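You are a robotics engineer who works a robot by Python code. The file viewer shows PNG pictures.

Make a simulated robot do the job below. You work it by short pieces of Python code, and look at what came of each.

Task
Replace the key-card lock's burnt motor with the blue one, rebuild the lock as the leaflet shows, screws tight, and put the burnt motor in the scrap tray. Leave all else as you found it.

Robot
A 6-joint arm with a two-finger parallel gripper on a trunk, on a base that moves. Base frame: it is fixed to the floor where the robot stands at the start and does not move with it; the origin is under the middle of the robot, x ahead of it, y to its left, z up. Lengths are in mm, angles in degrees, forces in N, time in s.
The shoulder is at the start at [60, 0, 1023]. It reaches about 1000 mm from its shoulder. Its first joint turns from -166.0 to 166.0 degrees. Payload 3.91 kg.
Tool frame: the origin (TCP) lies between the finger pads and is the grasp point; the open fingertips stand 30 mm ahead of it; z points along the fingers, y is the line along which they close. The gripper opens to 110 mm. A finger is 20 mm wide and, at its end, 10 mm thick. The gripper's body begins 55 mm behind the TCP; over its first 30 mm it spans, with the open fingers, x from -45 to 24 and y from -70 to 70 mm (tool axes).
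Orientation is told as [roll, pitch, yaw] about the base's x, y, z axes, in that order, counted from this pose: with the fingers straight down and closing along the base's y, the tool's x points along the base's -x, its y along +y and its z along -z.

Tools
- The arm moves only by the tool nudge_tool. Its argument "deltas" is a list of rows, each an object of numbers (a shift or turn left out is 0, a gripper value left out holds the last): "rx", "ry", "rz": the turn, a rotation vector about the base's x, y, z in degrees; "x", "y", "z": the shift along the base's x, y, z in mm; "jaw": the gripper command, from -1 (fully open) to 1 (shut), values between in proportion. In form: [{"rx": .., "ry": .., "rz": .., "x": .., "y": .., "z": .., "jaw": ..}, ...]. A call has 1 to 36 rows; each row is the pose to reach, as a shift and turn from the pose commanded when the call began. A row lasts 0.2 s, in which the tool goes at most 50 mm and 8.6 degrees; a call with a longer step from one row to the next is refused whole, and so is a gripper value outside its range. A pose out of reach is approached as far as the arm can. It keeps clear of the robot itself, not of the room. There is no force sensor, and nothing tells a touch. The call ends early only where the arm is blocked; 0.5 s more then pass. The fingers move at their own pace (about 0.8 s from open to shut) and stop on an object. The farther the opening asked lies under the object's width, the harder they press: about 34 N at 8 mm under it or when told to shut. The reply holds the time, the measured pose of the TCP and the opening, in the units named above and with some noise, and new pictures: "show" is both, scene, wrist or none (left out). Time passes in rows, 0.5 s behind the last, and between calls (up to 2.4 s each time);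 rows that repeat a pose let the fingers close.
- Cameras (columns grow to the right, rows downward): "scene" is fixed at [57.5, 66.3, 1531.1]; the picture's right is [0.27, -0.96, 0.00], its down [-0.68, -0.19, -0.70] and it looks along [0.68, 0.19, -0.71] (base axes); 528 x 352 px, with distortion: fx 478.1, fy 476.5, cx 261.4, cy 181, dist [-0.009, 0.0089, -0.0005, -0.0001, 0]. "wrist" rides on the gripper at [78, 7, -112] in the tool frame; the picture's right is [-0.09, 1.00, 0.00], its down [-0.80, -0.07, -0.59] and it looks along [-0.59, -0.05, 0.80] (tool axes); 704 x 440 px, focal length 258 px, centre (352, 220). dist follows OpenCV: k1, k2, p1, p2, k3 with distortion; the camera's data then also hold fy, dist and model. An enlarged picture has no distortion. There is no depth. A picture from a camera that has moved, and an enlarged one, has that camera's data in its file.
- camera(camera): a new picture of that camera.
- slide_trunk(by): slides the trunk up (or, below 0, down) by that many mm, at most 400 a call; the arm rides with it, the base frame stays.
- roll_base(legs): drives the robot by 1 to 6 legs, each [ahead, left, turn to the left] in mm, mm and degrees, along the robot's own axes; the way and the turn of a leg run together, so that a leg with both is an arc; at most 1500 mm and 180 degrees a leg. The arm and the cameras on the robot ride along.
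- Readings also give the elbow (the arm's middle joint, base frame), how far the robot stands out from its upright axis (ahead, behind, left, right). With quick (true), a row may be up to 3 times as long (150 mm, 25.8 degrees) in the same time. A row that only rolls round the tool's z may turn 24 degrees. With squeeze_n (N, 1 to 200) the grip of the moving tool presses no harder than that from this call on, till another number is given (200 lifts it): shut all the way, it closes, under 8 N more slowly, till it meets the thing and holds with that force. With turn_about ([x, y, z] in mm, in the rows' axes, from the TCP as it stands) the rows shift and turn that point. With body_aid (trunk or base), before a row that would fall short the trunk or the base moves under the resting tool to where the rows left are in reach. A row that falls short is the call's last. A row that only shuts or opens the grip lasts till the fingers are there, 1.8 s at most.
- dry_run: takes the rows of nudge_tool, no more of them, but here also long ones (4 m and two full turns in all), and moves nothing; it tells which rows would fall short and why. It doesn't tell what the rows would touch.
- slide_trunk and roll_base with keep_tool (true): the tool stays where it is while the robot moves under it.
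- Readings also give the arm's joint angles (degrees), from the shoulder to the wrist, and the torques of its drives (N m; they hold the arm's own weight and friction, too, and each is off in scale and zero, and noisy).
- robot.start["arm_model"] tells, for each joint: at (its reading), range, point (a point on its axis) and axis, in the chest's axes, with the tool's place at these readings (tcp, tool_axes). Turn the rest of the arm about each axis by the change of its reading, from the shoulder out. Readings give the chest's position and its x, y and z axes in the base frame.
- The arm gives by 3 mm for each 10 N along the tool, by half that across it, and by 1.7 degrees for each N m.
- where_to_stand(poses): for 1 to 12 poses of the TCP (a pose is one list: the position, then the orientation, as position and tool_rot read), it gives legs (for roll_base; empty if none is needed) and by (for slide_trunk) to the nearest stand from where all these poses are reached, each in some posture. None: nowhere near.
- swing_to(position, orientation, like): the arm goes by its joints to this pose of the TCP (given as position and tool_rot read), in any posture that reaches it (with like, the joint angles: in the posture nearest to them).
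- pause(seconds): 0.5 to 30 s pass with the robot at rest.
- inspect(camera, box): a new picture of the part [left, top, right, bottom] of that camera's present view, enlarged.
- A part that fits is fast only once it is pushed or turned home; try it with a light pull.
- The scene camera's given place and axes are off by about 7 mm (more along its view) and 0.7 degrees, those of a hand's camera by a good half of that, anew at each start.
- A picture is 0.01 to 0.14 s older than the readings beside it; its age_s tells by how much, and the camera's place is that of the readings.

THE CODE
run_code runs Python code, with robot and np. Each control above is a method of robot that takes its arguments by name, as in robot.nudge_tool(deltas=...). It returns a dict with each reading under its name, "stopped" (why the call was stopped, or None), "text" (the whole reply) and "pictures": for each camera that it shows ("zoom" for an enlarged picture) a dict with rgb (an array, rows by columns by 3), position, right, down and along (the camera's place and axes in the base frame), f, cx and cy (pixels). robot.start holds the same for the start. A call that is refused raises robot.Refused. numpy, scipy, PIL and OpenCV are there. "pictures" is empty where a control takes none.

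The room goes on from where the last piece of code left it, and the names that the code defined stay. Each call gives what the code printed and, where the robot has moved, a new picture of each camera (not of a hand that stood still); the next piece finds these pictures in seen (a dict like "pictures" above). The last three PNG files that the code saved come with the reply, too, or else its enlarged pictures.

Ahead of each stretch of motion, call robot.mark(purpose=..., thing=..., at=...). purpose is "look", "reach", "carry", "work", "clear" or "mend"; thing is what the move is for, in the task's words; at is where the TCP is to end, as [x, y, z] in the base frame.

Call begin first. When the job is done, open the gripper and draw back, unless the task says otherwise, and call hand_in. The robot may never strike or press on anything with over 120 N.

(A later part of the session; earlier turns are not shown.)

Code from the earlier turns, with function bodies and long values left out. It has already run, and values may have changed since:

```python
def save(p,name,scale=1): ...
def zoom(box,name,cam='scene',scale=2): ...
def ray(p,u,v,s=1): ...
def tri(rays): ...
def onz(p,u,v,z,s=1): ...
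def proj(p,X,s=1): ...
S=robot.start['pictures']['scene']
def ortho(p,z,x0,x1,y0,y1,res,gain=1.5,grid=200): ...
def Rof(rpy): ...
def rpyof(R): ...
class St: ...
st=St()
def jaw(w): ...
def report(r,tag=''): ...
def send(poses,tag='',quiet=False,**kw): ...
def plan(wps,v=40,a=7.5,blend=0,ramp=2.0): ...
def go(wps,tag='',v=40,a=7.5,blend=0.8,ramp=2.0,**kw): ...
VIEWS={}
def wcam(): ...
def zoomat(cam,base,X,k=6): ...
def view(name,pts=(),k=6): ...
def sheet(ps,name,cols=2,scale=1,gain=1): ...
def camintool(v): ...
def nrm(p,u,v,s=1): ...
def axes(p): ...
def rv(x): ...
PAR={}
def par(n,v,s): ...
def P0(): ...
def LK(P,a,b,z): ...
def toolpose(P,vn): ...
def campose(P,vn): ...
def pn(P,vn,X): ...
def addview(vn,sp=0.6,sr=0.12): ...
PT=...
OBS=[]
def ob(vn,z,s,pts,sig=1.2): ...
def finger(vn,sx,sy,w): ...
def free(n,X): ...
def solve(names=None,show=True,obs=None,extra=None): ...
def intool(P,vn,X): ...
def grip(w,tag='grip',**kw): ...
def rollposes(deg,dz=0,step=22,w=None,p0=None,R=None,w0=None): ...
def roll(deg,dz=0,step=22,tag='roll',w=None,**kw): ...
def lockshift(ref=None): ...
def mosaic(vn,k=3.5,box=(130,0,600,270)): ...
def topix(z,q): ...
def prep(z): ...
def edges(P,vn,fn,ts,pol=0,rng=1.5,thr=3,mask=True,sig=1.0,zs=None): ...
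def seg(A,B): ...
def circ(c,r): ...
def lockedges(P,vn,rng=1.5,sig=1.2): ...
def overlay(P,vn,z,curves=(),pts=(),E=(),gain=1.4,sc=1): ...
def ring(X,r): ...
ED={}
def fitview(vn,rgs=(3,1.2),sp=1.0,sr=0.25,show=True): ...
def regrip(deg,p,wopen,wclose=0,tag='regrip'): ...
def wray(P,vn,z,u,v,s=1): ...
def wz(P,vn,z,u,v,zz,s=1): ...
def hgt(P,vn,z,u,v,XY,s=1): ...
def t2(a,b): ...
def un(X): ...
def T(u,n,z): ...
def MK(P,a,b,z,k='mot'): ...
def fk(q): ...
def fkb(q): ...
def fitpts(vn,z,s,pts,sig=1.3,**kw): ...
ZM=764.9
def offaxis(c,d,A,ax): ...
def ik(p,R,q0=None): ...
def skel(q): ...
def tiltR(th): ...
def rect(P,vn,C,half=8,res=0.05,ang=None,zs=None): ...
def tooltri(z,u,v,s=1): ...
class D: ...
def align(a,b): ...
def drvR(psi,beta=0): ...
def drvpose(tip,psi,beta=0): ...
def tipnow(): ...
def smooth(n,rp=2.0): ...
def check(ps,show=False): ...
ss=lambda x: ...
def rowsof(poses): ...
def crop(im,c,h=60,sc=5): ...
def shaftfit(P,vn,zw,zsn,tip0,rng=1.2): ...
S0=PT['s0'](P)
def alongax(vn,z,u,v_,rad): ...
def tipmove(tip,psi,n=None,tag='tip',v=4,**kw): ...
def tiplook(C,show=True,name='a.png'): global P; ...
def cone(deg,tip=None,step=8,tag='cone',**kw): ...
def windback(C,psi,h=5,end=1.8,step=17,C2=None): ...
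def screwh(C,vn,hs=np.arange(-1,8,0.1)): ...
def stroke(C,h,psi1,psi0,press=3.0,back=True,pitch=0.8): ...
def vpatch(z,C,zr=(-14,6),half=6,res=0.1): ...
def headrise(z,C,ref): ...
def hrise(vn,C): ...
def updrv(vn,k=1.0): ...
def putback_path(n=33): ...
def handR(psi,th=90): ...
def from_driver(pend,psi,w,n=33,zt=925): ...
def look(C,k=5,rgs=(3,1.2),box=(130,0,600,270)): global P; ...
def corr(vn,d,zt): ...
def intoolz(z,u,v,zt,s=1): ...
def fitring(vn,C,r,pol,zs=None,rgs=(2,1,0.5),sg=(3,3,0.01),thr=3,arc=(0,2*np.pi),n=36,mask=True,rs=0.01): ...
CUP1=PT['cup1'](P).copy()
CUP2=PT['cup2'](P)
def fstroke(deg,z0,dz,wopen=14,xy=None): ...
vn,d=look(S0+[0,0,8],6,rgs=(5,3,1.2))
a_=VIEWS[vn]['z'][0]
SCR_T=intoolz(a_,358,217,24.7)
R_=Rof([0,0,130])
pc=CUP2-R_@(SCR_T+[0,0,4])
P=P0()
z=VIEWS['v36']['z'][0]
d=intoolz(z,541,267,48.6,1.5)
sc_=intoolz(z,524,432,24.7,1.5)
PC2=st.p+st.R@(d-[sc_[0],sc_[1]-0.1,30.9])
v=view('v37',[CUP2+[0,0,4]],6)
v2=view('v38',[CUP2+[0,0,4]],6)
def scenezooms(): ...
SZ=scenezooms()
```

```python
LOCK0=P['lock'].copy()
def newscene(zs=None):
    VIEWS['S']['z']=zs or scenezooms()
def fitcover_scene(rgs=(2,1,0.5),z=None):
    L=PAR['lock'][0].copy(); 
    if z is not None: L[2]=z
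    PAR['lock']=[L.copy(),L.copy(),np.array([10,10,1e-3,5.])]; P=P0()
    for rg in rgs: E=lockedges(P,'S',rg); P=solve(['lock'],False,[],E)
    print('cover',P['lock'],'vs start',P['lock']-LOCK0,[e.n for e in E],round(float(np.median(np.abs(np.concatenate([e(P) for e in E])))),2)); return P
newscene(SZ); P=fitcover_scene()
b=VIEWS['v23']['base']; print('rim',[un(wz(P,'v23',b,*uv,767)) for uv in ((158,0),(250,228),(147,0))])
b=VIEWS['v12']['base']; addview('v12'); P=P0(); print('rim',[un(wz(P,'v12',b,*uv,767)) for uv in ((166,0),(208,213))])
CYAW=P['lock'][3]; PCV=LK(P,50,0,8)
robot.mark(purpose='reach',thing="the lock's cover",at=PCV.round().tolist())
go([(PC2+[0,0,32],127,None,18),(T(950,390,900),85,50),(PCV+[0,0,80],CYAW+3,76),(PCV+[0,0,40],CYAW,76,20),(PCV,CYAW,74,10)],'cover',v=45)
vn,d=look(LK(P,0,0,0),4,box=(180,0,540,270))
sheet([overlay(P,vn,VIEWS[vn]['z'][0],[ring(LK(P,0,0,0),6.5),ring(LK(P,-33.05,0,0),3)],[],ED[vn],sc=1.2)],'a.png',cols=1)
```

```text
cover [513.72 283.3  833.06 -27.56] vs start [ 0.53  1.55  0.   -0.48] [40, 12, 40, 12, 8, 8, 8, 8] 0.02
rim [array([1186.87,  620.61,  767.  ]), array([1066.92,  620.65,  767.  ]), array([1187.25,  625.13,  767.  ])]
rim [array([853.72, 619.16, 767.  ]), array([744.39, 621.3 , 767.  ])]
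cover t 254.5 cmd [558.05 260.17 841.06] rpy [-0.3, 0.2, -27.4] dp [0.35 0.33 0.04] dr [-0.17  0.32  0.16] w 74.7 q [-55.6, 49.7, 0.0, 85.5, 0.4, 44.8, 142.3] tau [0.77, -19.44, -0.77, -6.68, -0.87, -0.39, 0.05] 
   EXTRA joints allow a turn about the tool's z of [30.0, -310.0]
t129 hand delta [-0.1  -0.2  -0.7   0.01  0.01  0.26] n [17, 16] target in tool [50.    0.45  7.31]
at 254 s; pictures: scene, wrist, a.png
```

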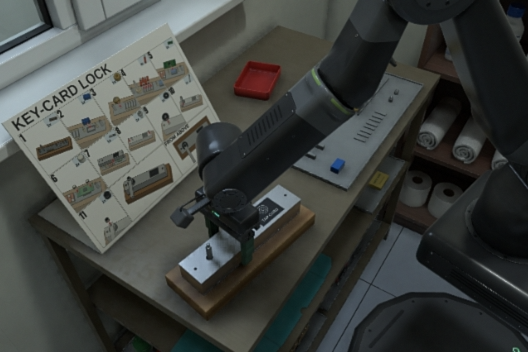

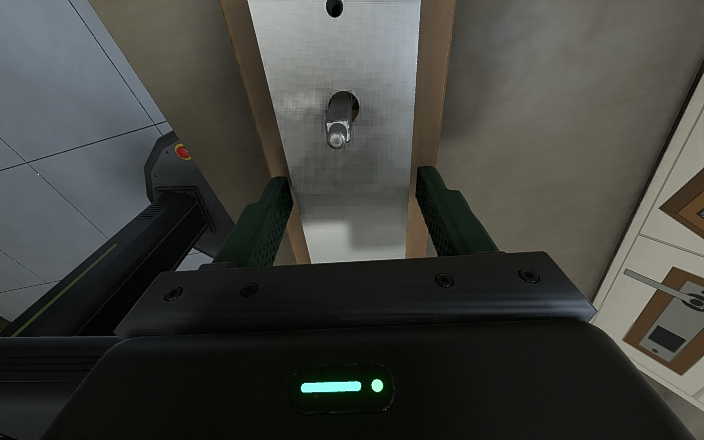

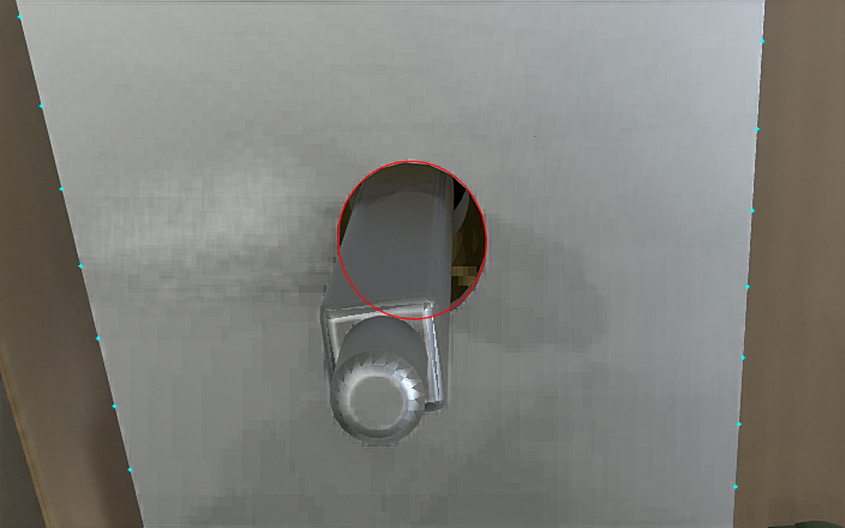

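```python
grip(0)
vn,d=look(LK(P,0,0,0),4,box=(180,0,540,270)); COV_T=d; VCOV=vn
robot.mark(purpose='carry',thing="the lock's cover",at=T(881,579,810).round().tolist())
go([(st.p+[0,0,8],)],'lift',v=3,ramp=1)
v=view('v40',[LK(P,0,0,8)],4)
zs=scenezooms(); sheet([zs[1],zs[3],zs[4],v['z'][0]],'a.png',gain=1.4)
```

```text
grip t 255.6 cmd [558.05 260.17 841.06] rpy [0.1, 0.1, -27.5] dp [-0.35 -2.07  1.14] dr [0.13 0.04 0.06] w 58.6 q [-55.7, 49.6, 0.0, 85.9, 0.1, 44.2, 142.7] tau [0.77, -19.5, -0.75, -6.87, -0.92, -0.22, 0.06] 
   EXTRA joints allow a turn about the tool's z of [30.0, -310.0]
t130 hand delta [-0.   -0.01 -0.4   0.02  0.03  0.21] n [15, 15] target in tool [49.99  0.19  7.63]
lift t 256.8 cmd [558.05 260.17 849.06] rpy [0.1, 0.0, -27.5] dp [-1.35 -1.47  1.64] dr [ 0.09 -0.05  0.06] w 58.6 q [-55.9, 48.7, 0.0, 85.7, -0.1, 45.5, 143.0] tau [0.51, -20.47, -0.78, -8.19, -1.06, -0.13, 0.07] 
   EXTRA joints allow a turn about the tool's z of [30.0, -310.0]
at 257 s; pictures: scene, wrist, a.png
```

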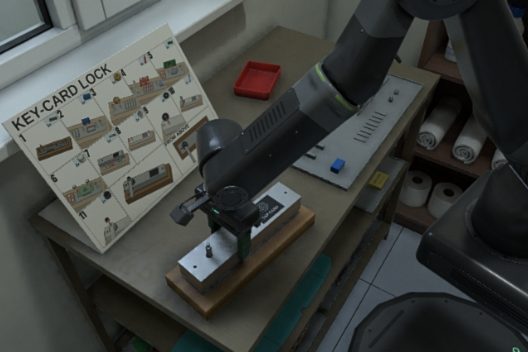

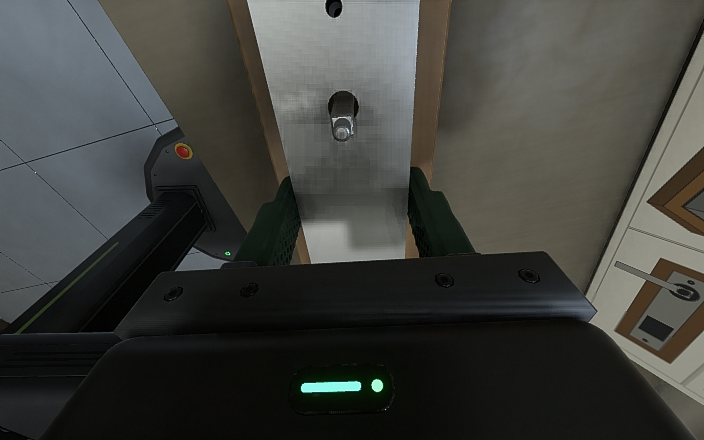

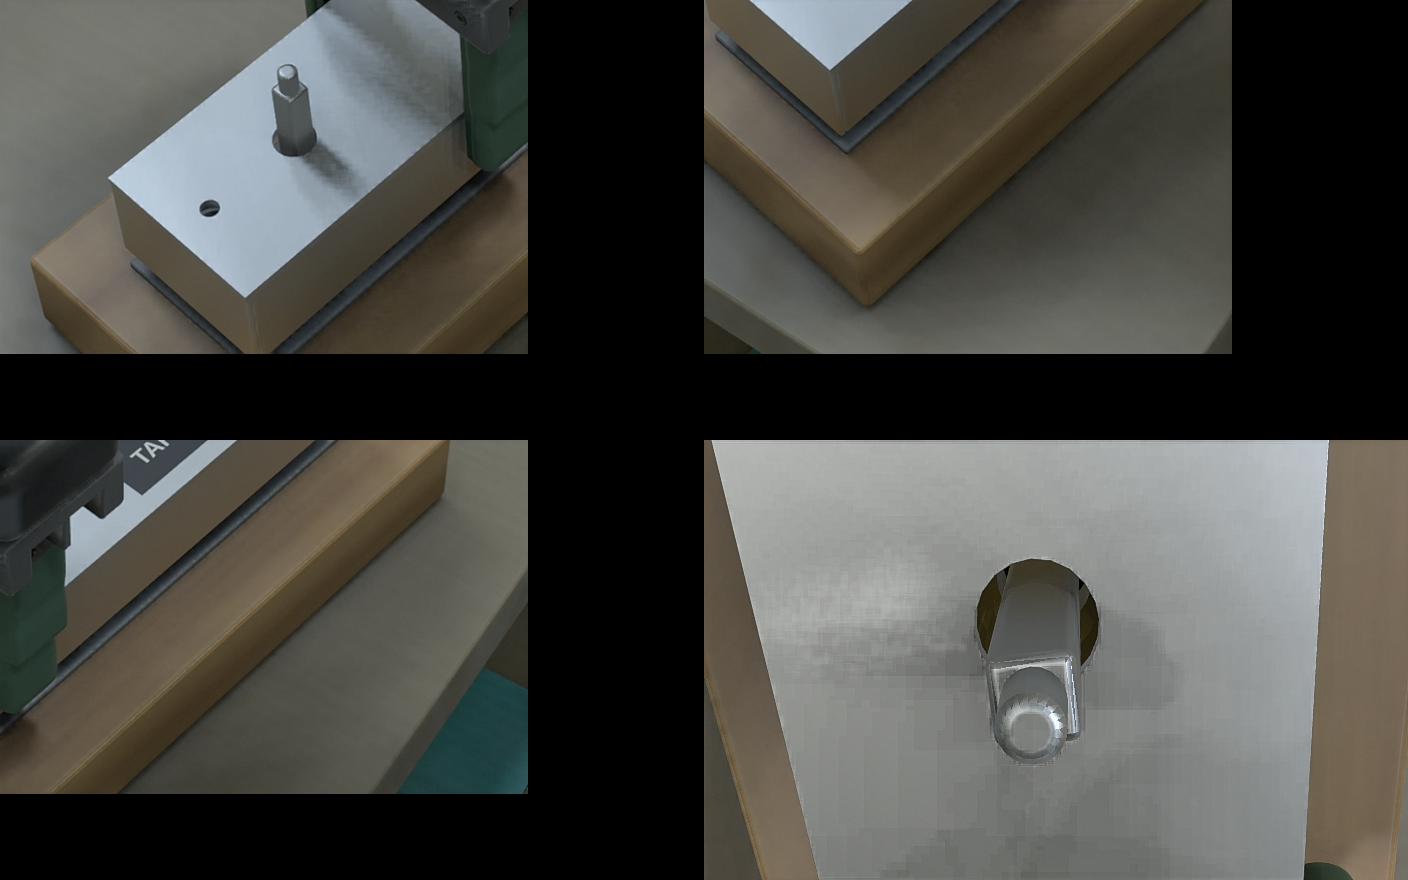

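```python
cn=PT['covNR'](P); a1=hgt(P,'S',zs[3],126,71,cn); a2=hgt(P,'S',zs[3],140,135,cn); a3=hgt(P,'S',zs[3],143,148,cn); print(a1,a2,a3,a1[2]-a2[2])
COVH=a1[2]-a2[2]
COVP=T(881,579,ZM+COVH+COV_T[2]); print(COVP)
go([(st.p+[0,0,36],None,None,8),(st.p+[0,0,90],None,None,18),(T(680,520,935),-22),(COVP+[0,0,70],-18.2),(COVP+[0,0,10],None,None,15)],'carry',v=35)
v=view('v41',[],4)
zs=scenezooms(); zz=robot.inspect(camera='scene',box=[235,85,335,152])['pictures']['zoom']
sheet([zs[0],zs[1],zs[2],zz],'a.png',gain=1.4,scale=1.3)
```

```text
[459.21 278.45 838.06] [459.64 277.65 804.31] [459.75 277.44 797.18] 33.75354451085252
[1017.77  274.87  806.29]
carry t 262.5 cmd [1017.77  274.87  816.29] rpy [-0.2, 0.1, -18.4] dp [ 1.33  0.13 -0.09] dr [-0.16  0.16 -0.2 ] w 58.6 q [-6.1, 58.3, 0.0, 71.4, 0.3, 50.3, 83.9] tau [0.82, -24.23, -0.85, -9.29, -1.07, -0.39, 0.08] 
   EXTRA joints allow a turn about the tool's z of [80.0, -250.0]
at 263 s; pictures: scene, wrist, a.png
```

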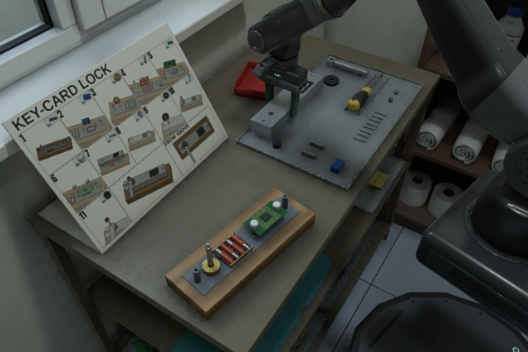

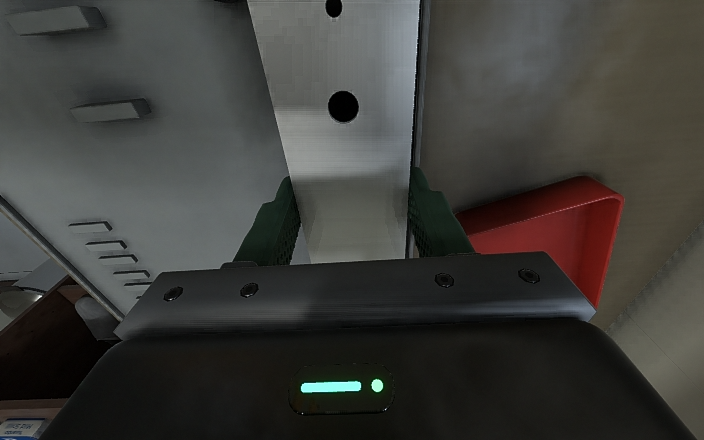

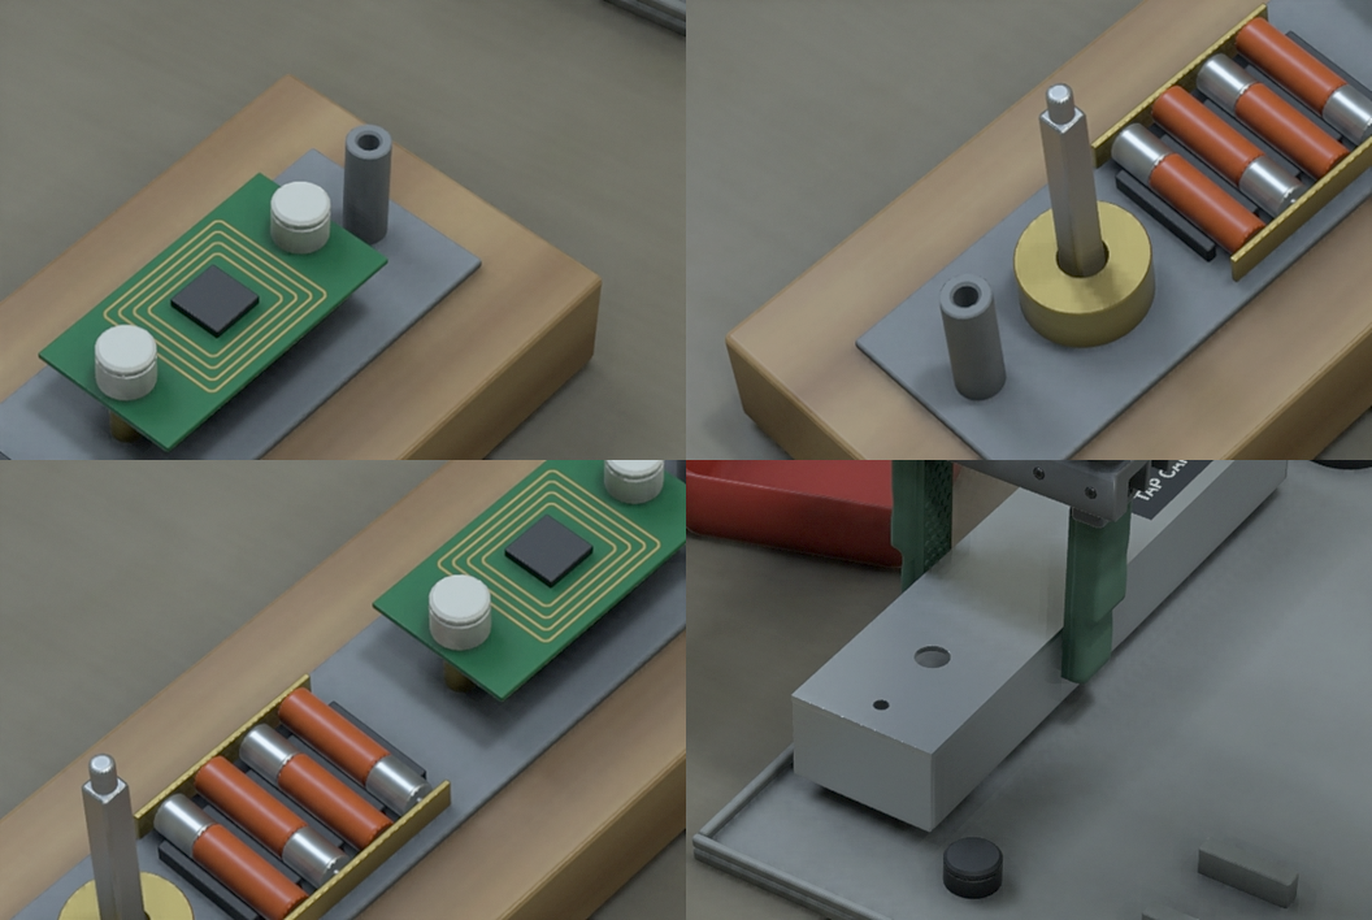

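```python
p_,R_=st.p,st.R; cn=p_+R_@np.array([50+46.1,-29.5,7.6])
for uv in ((932/1.3-528,753/1.3-354),(930/1.3-528,831/1.3-354)): print(hgt(P,'S',zz,*uv,cn),cn)
COVP=T(881,579,ZM+35.8+COV_T[2])
go([(COVP+[0,0,-0.3],)],'down',v=4,ramp=1)
v=view('v42',[],4); mosaic('v42',box=(180,0,540,270))
```

```text
[917.35 276.49 810.3 ] [917.26 276.86 808.69]
[917.28 276.78 775.19] [917.26 276.86 808.69]
down t 263.6 cmd [1017.77  274.87  808.03] rpy [-0.2, 0.1, -18.4] dp [0.03 0.83 0.47] dr [-0.16  0.16 -0.2 ] w 58.6 q [-6.2, 59.0, 0.0, 71.4, 0.2, 49.6, 84.0] tau [-0.04, -22.66, -0.76, -8.29, -1.12, -0.19, 0.07] 
   EXTRA joints allow a turn about the tool's z of [80.0, -250.0]
at 264 s; pictures: scene, wrist, 827_zoom.png, 828_zoom.png, 829_zoom.png
```

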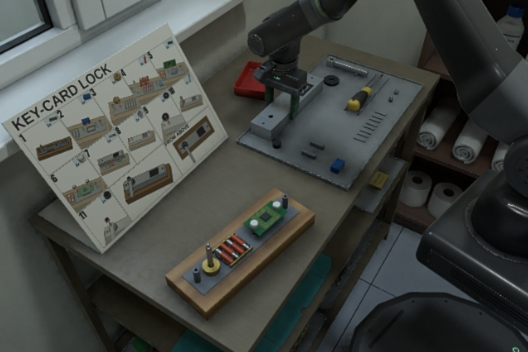

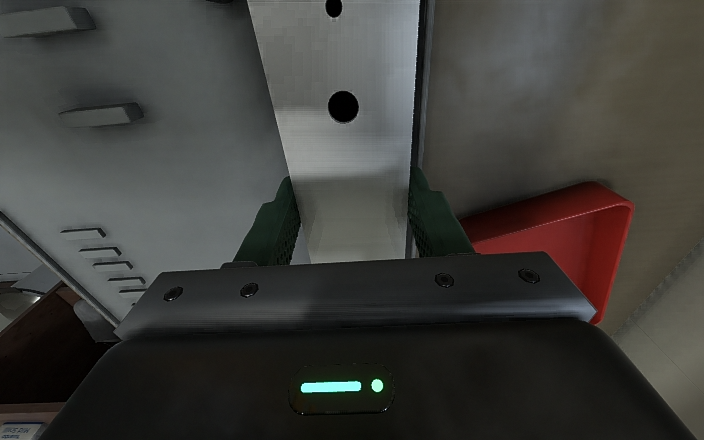

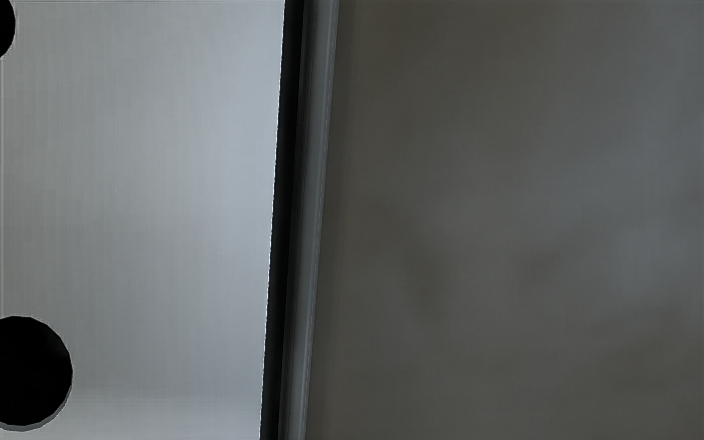

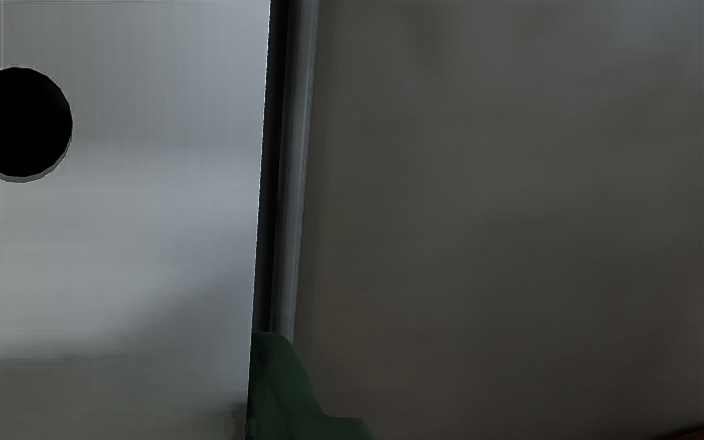

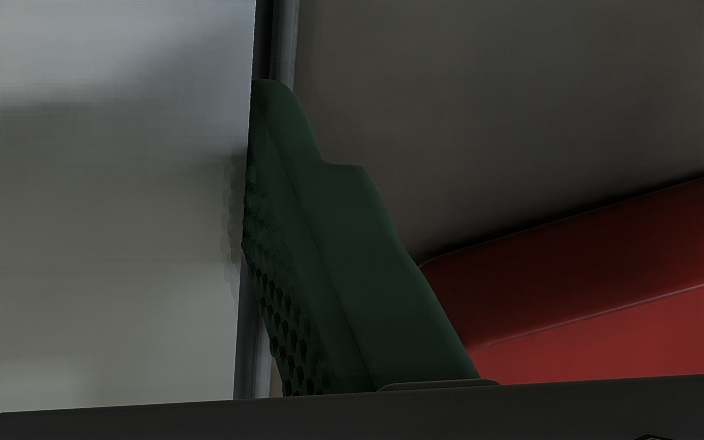

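```python
go([(COVP+[0,0,-1.1],)],'down',v=4,ramp=1); COVP=st.p.copy()
robot.mark(purpose='clear',thing="the lock's cover",at=(COVP+[0,0,45]).round().tolist())
grip(76,'open')
v=view('v43',[],4); mosaic('v43',box=(180,0,540,270))
newscene(); zs=VIEWS['S']['z']
def BK(P,a,b,z):
    x,y,z0,t=P['base']; c,s=np.cos(np.radians(t)),np.sin(np.radians(t)); a,b,z=np.broadcast_arrays(np.squeeze(a),np.squeeze(b),np.squeeze(z))
    return np.stack([x+c*a-s*b,y+s*a+c*b,z0+z],-1)
def inbase(P,X,k='base'):
    x,y,z0,t=P[k]; d=np.array(X)-[x,y,z0]; return rv([0,0,-t])@d
par('base',[513.7,282.8,833.06,-27.4],[10,10,1e-3,5])
PT['bstud']=lambda P:BK(P,0,0,39.58); PT['post0']=lambda P:BK(P,-33.05,0,P['postz']); PT['post1']=lambda P:BK(P,202.92,0,P['postz']); par('postz',-3,3); par('plz',-35.5,3)
for n,(a,b) in dict(pNL=(-46.1,29.5),pNR=(-46.1,-29.5),pFL=(215.9,29.5),pFR=(215.9,-29.5)).items(): PT[n]=lambda P,a=a,b=b:BK(P,a,b,P['plz'])
OBS_old=list(OBS); OBS.clear()
ob('S',zs[0],1.3,dict(post1=(368,141),pFL=(313,149),pFR=(481,263)),1); ob('S',zs[1],1.3,dict(post0=(965-686,294),bstud=(1058-686,95),pNL=(856-686,343)),1)
P=solve(['base','postz','plz'],True,OBS,[])
def onb0(vn,z,u,v_,s=1,b=0):
    c,d=wray(P,vn,z,u,v_,s); n=rv([0,0,P['base'][3]])@[0,1,0]; X=c+d*((BK(P,0,b,0)-c)@n)/(d@n); return inbase(P,X)
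print('caps',onb0('S',zs[0],300,203,1.3),onb0('S',zs[0],126,346,1.3),'chip',onb0('S',zs[0],215,297,1.3))
print('board ends',onb0('S',zs[0],(260+386)/2,(173+261)/2,1.3),onb0('S',zs[0],(38+168)/2,(354+447)/2,1.3))
zb=onb0('S',zs[0],(260+386)/2,(173+261)/2,1.3)[2]
for uv in ((260,173),(386,261),(38,354),(168,447)): print(inbase(P,wz(P,'S',zs[0],*uv,833.06+zb,1.3)))
save(zs[0],'a.png',2)
```

```text
down t 264.1 cmd [1017.77  274.87  807.23] rpy [-0.2, 0.1, -18.4] dp [ 1.83 -3.37  1.47] dr [-0.16  0.16 -0.2 ] w 58.6 q [-6.1, 58.9, 0.0, 71.6, 0.2, 49.5, 83.9] tau [0.73, -22.72, -0.83, -8.28, -0.98, -0.36, -0.02] 
   EXTRA joints allow a turn about the tool's z of [80.0, -250.0]
open t 265.2 cmd [1017.77  274.87  807.23] rpy [-0.2, 0.1, -18.4] dp [-0.07 -2.17  1.77] dr [-0.16  0.16 -0.2 ] w 75.8 q [-6.1, 59.1, 0.0, 71.5, 0.2, 49.5, 84.0] tau [0.74, -22.03, -1.05, -8.16, -0.89, -0.15, 0.04] 
   EXTRA joints allow a turn about the tool's z of [80.0, -250.0]
base [512.82 282.48 833.06 -27.4 ] +- [0.38 0.22 0.   0.08]
postz [-1.81] +- [0.61]
plz [-37.09] +- [0.58]
rms 1.247981194164235 [('S', 'pNL', [-3.1, 1.0])]
caps [176.67   0.    -4.1 ] [113.16   0.    -3.63] chip [145.12   0.   -13.06]
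board ends [185.89  -0.   -17.02] [104.76  -0.   -16.86]
[186.3   21.89 -17.02]
[185.49 -21.4  -17.02]
[104.6   21.92 -17.02]
[105.09 -21.25 -17.02]
at 265 s; pictures: scene, wrist, a.png
```

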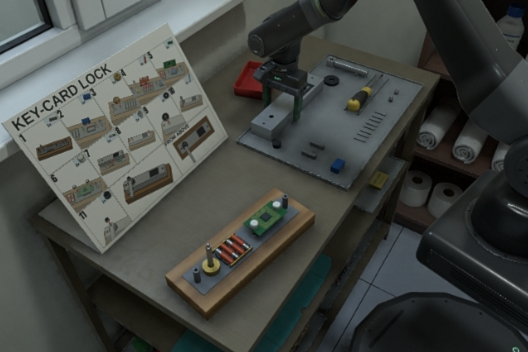

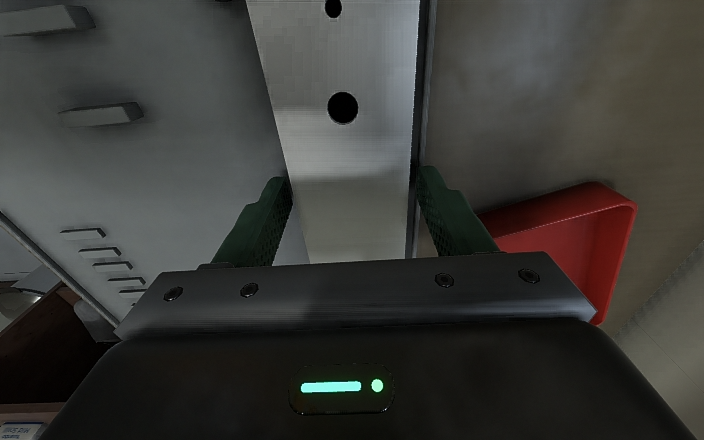

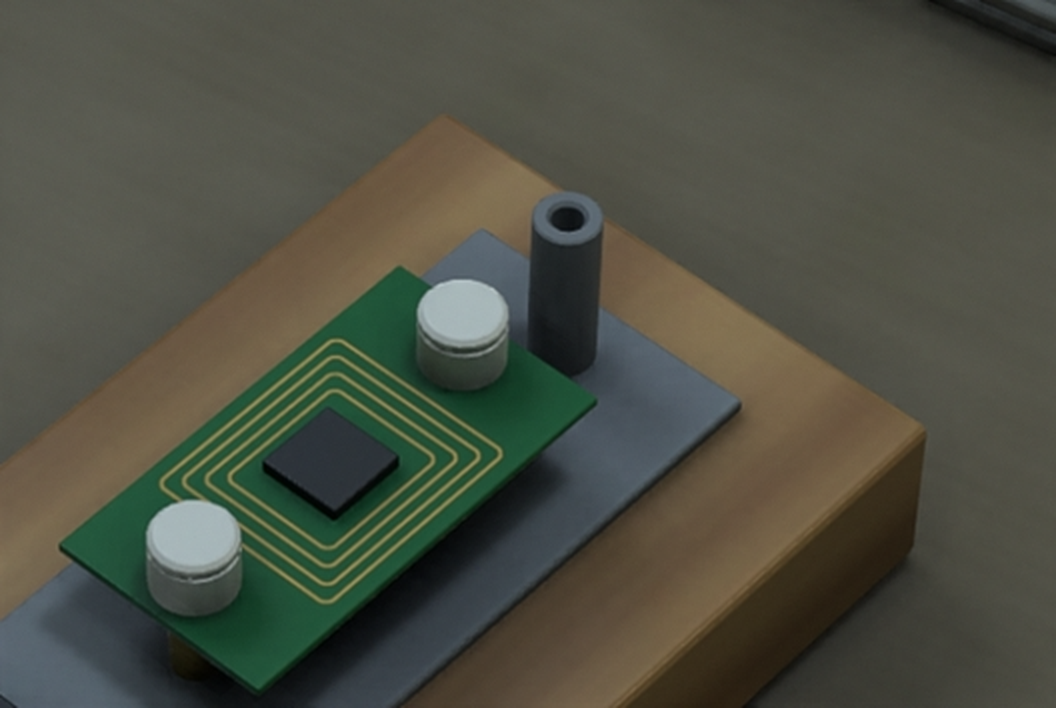

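```python
BYAW=P['base'][3]; CA=BK(P,113.2,0,-4); CB=BK(P,176.7,0,-4)
robot.mark(purpose='reach',thing="the board's near white cap",at=(CA+[0,0,21]).round().tolist())
go([(COVP+[0,0,45],None,None,18),(T(700,480,895),-23,45),(CA+[0,0,70],BYAW,32),(CA+[0,0,45],BYAW,30,12)],'capA',v=40)
v=view('v44',[CA,CB,PT['post1'](P),PT['bstud'](P)],5); mosaic('v44',box=(180,0,540,270)); addview('v44',1,.2); P=P0()
sheet([overlay(P,'v44',v['z'][0],[ring(CA,7)],[PT['post1'](P),CB]),overlay(P,'v44',v['z'][1],[ring(CB,7)],[PT['post1'](P)])],'a.png')
```

```text
capA t 269.6 cmd [613.32 230.39 874.06] rpy [-0.1, 0.1, -27.5] dp [-0.02 -1.59  1.34] dr [-0.04  0.13 -0.1 ] w 30.5 q [-51.1, 42.3, 0.0, 93.4, 0.2, 44.2, 138.0] tau [0.41, -16.74, -0.87, -7.17, -0.87, -0.25, 0.08] 
   EXTRA joints allow a turn about the tool's z of [30.0, -310.0]
at 270 s; pictures: scene, wrist, a.png
```

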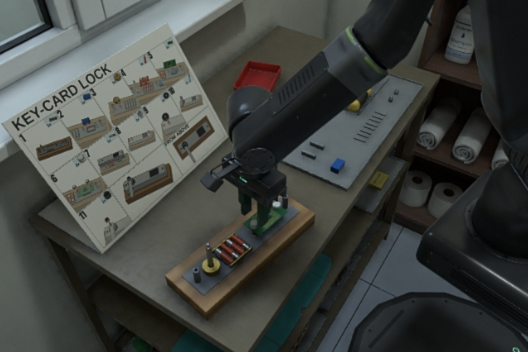

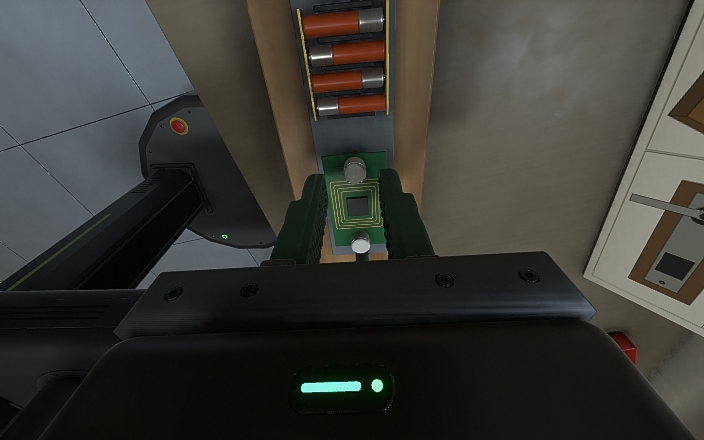

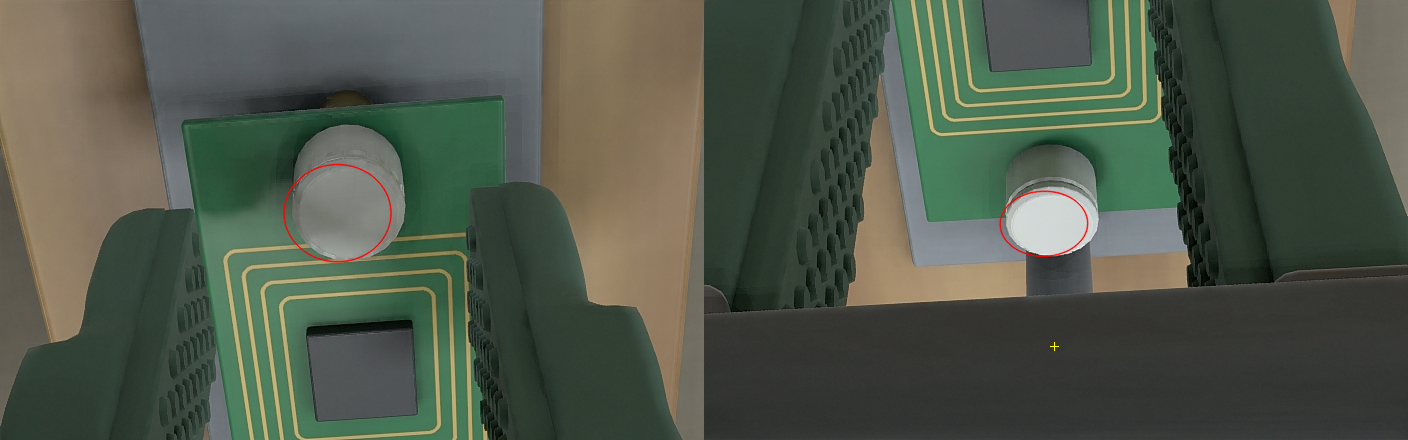

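```python
par('bd',[145.3,0,-17,40.6,21.6],[3,1,3,3,3]); par('capA',[113.2,0,-4],[3,.5,3]); par('capB',[176.7,0,-4],[3,.5,3])
for n,(a,b) in dict(bNL=(-1,1),bNR=(-1,-1),bFL=(1,1),bFR=(1,-1)).items(): PT[n]=lambda P,a=a,b=b:BK(P,P['bd'][0]+a*P['bd'][3],P['bd'][1]+b*P['bd'][4],P['bd'][2])
PT['capA']=lambda P:BK(P,*P['capA']); PT['capB']=lambda P:BK(P,*P['capB'])
OBS[:]=[o for o in OBS if o[1] not in ('pNL','pFL','pFR')]
ob('S',zs[0],2,dict(capA=(193,533),capB=(462,310),bFL=(400,266),bFR=(597,400),bNL=(58,545),bNR=(258,689),post1=(567,217)),1)
z=VIEWS['v44']['z']; ob('v44',z[0],1,dict(capA=(349,213),bNR=(183,123),bNL=(504,99)),1.5); ob('v44',z[1],1,dict(capB=(349,222),bFR=(224,222)),1.5)
par('pl',[-45,214.5,28.7],2)
for n,(a,b) in dict(pNL=(0,1),pNR=(0,-1),pFL=(1,1),pFR=(1,-1)).items(): PT[n]=lambda P,a=a,b=b:BK(P,P['pl'][a],b*P['pl'][2],P['plz'])
ob('S',zs[0],2,dict(pFL=(481,228),pFR=(742,403)),1.5); ob('S',zs[1],1.3,dict(pNL=(856-686,343)),1.5); ob('v44',z[1],1,dict(pFR=(211,267)),2)
P=solve(['base','postz','plz','pl','bd','capA','capB','v_v44'],True,OBS,[])
d=intool(P,'v44',PT['capA'](P)); print(d)
go([(corr('v44',d,21.0),None,26)],'down',v=7)
v=view('v45',[PT['capA'](P),PT['capB'](P)],5); addview('v45',1.2,.2); P=P0()
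sheet([overlay(P,'v45',v['z'][0],[ring(PT['capA'](P),6.7)],[PT[n](P) for n in('bNL','bNR')])],'a.png',cols=1,scale=1.3)
```

```text
base [512.63 282.54 833.06 -27.4 ] +- [0.33 0.2  0.   0.07]
postz [-1.73] +- [0.49]
plz [-36.59] +- [0.73]
pl [-45.18 215.92  29.07] +- [0.52 0.57 0.31]
bd [145.31   0.   -16.42  40.8   21.68] +- [0.42 0.29 0.67 0.17 0.13]
capA [113.31   0.16  -3.74] +- [0.5  0.3  0.85]
capB [176.97   0.18  -4.1 ] +- [0.63 0.3  0.82]
v_v44 [-0.6  -1.26  0.11 -0.01  0.05  0.03] +- [0.46 0.35 0.66 0.18 0.18 0.14]
rms 0.4124030409039491 []
[ 0.09  1.56 44.85]
down t 271.0 cmd [613.96 231.82 850.21] rpy [-0.2, -0.1, -27.4] dp [-0.26 -0.22  1.19] dr [-0.22  0.   -0.  ] w 26.8 q [-50.9, 45.4, 0.0, 93.2, 0.2, 41.5, 137.8] tau [0.25, -17.82, -0.89, -6.26, -0.88, -0.34, 0.07] 
   EXTRA joints allow a turn about the tool's z of [30.0, -310.0]
at 271 s; pictures: scene, wrist, a.png
```

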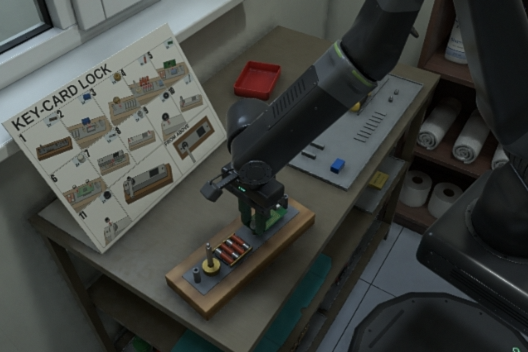

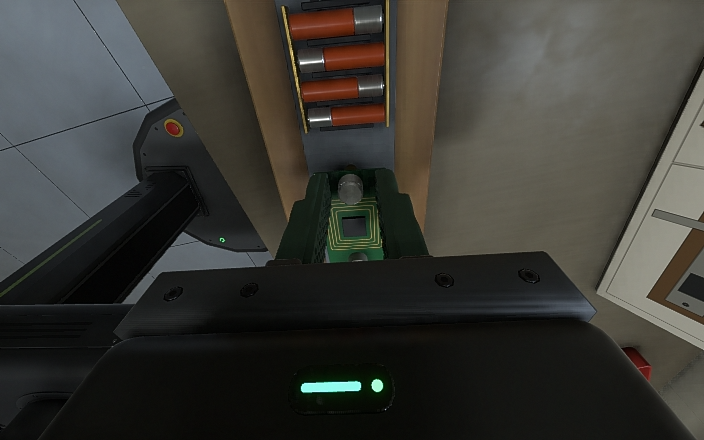

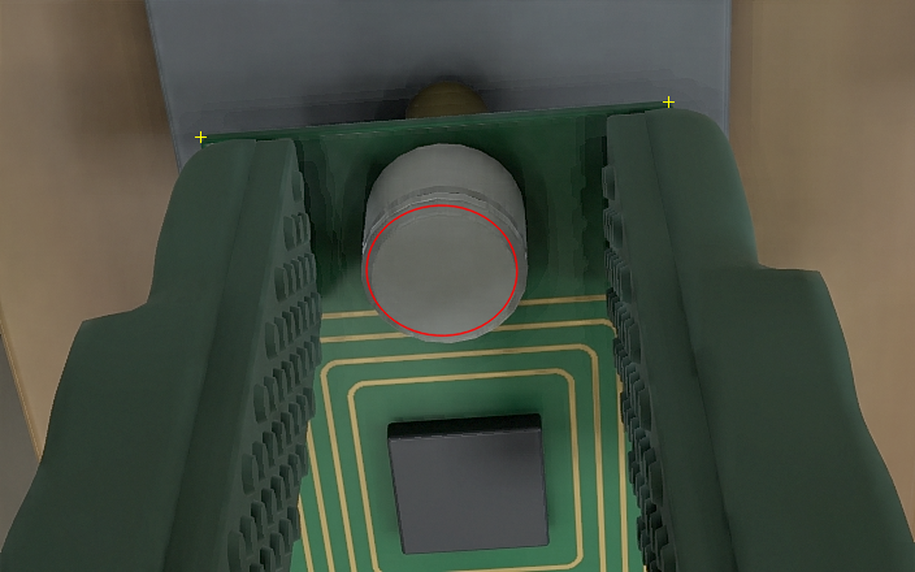

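```python
CA=PT['capA'](P); CB=PT['capB'](P)
pA=np.array([CA[0],CA[1]+0.1,st.p[2]])
send([(pA,st.R,22),(pA,st.R,0)],'grip',quiet=True); grip(0)
v=view('v46',[CA],5); s0=zoomat('scene',S,(200,300),5)
robot.mark(purpose='work',thing="the board's near white cap",at=(pA+[0,0,6]).round().tolist())
go([(st.p+[0,0,3.5],)],'pull',v=2,ramp=1)
v2=view('v47',[CA],5)
if st.last['position'][2]-st.p[2]<-1:
    go([(st.p+[0,0,3],)],'pull',v=2,ramp=1)
v3=view('v48',[CA],5); s1=zoomat('scene',S,(200,300),5)
sheet([v['z'][0],v2['z'][0],v3['z'][0],np.abs(s0['rgb'].astype(int)-s1['rgb']).clip(0,40).astype(np.uint8)*6],'a.png',gain=1.3)
```

```text
grip t 272.0 cmd [613.31 230.65 850.21] rpy [-0.3, -0.1, -27.4] dp [-1.91 -0.45  1.39] dr [-0.31  0.05 -0.  ] w 14.2 q [-51.1, 45.4, 0.0, 93.2, 0.2, 41.6, 138.0] tau [0.44, -17.21, -0.92, -7.13, -0.97, -0.46, 0.04] 
   EXTRA joints allow a turn about the tool's z of [30.0, -310.0]
pull t 272.8 cmd [613.31 230.65 853.71] rpy [-0.3, -0.1, -27.4] dp [-0.71  0.25  1.19] dr [-0.31  0.05 -0.  ] w 14.2 q [-51.0, 45.0, 0.0, 93.2, 0.3, 42.0, 137.8] tau [1.6, -18.19, -0.89, -7.21, -1.16, -0.11, 0.02] 
   EXTRA joints allow a turn about the tool's z of [30.0, -310.0]
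at 273 s; pictures: scene, wrist, a.png
```

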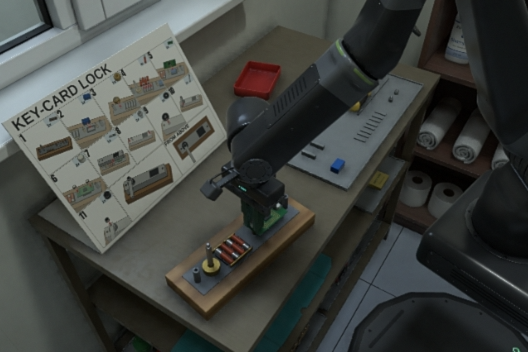

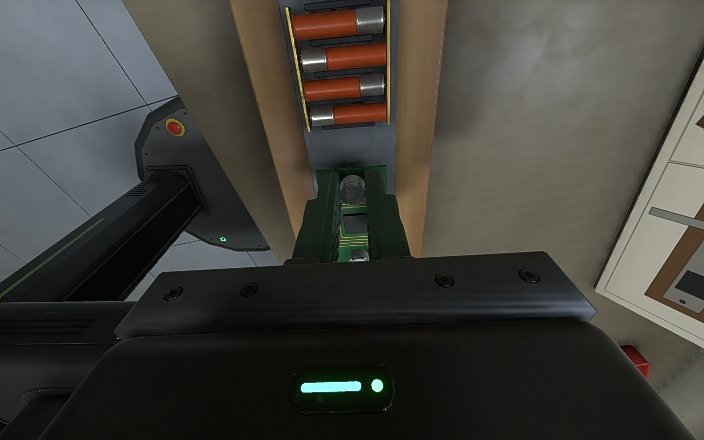

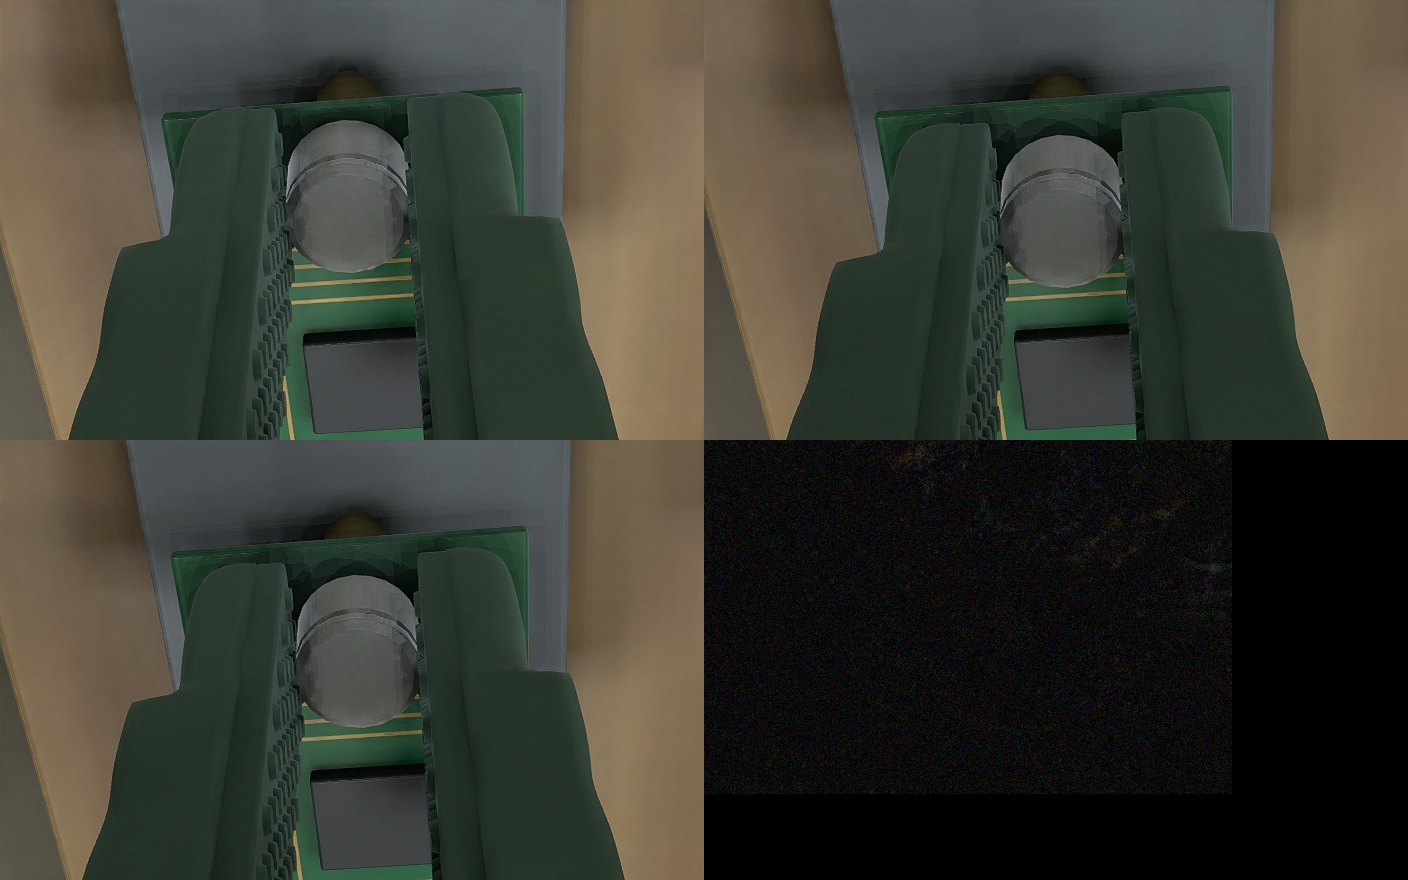

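```python
capz=pA[2]-(833.06-16.4); print(capz)
CAP1=T(885,492,ZM+capz-0.4); CAP2=T(930,492,ZM+capz-0.4)
robot.mark(purpose='carry',thing="the board's near white cap",at=CAP1.round().tolist())
go([(st.p+[0,0,14],None,None,8),(st.p+[0,0,32],None,None,20),(CAP1+[0,0,60],-18.2),(CAP1+[0,0,8],None,None,18),(CAP1,None,None,5)],'carry',v=40)
robot.mark(purpose='clear',thing="the board's near white cap",at=(CAP1+[0,0,40]).round().tolist())
grip(26,'open')
v=view('v49',[CAP1-[0,0,24]],5); mosaic('v49',box=(100,0,540,270))
robot.mark(purpose='reach',thing="the board's far white cap",at=(CB+[0,0,21]).round().tolist())
go([(CAP1+[0,0,45],None,None,20),(CB+[0,0,62],BYAW),(CB+[0,0,35],BYAW,26,12),(np.array([CB[0],CB[1],pA[2]]),None,None,6)],'capB',v=40)
v2=view('v50',[CB,PT['post1'](P),CA-[0,0,8]],5); addview('v50',1.2,.2); P=P0()
sheet([v['z'][0],overlay(P,'v50',v2['z'][0],[ring(CB,6.7)],[PT[n](P) for n in('bFL','bFR','post1')]),v2['z'][2]],'a.png')
```

```text
33.5510310378296
carry t 277.5 cmd [994.39 190.97 798.05] rpy [-0.1, 0.2, -18.5] dp [ 0.41 -1.27  2.35] dr [-0.03  0.22 -0.3 ] w 14.2 q [-4.8, 53.5, 0.0, 88.1, 0.3, 38.5, 82.7] tau [0.26, -19.66, -0.93, -5.89, -0.84, -0.18, 0.08] 
   EXTRA joints allow a turn about the tool's z of [90.0, -250.0]
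open t 278.3 cmd [994.39 190.97 798.05] rpy [-0.3, 0.1, -18.0] dp [ 0.41 -1.07  1.95] dr [-0.25  0.19  0.2 ] w 25.8 q [-4.8, 53.5, 0.0, 88.0, 0.3, 38.6, 82.2] tau [0.53, -19.36, -0.83, -6.17, -0.79, -0.27, 0.1] 
   EXTRA joints allow a turn about the tool's z of [90.0, -250.0]
capB t 282.8 cmd [669.83 201.28 850.21] rpy [-0.1, -0.1, -27.4] dp [-1.73 -1.28  0.49] dr [-0.13 -0.04 -0.  ] w 25.8 q [-45.4, 42.3, 0.0, 100.4, 0.1, 37.3, 132.2] tau [0.92, -16.29, -1.01, -5.96, -0.77, -0.12, 0.02] 
   EXTRA joints allow a turn about the tool's z of [40.0, -300.0]
at 283 s; pictures: scene, wrist, a.png
```

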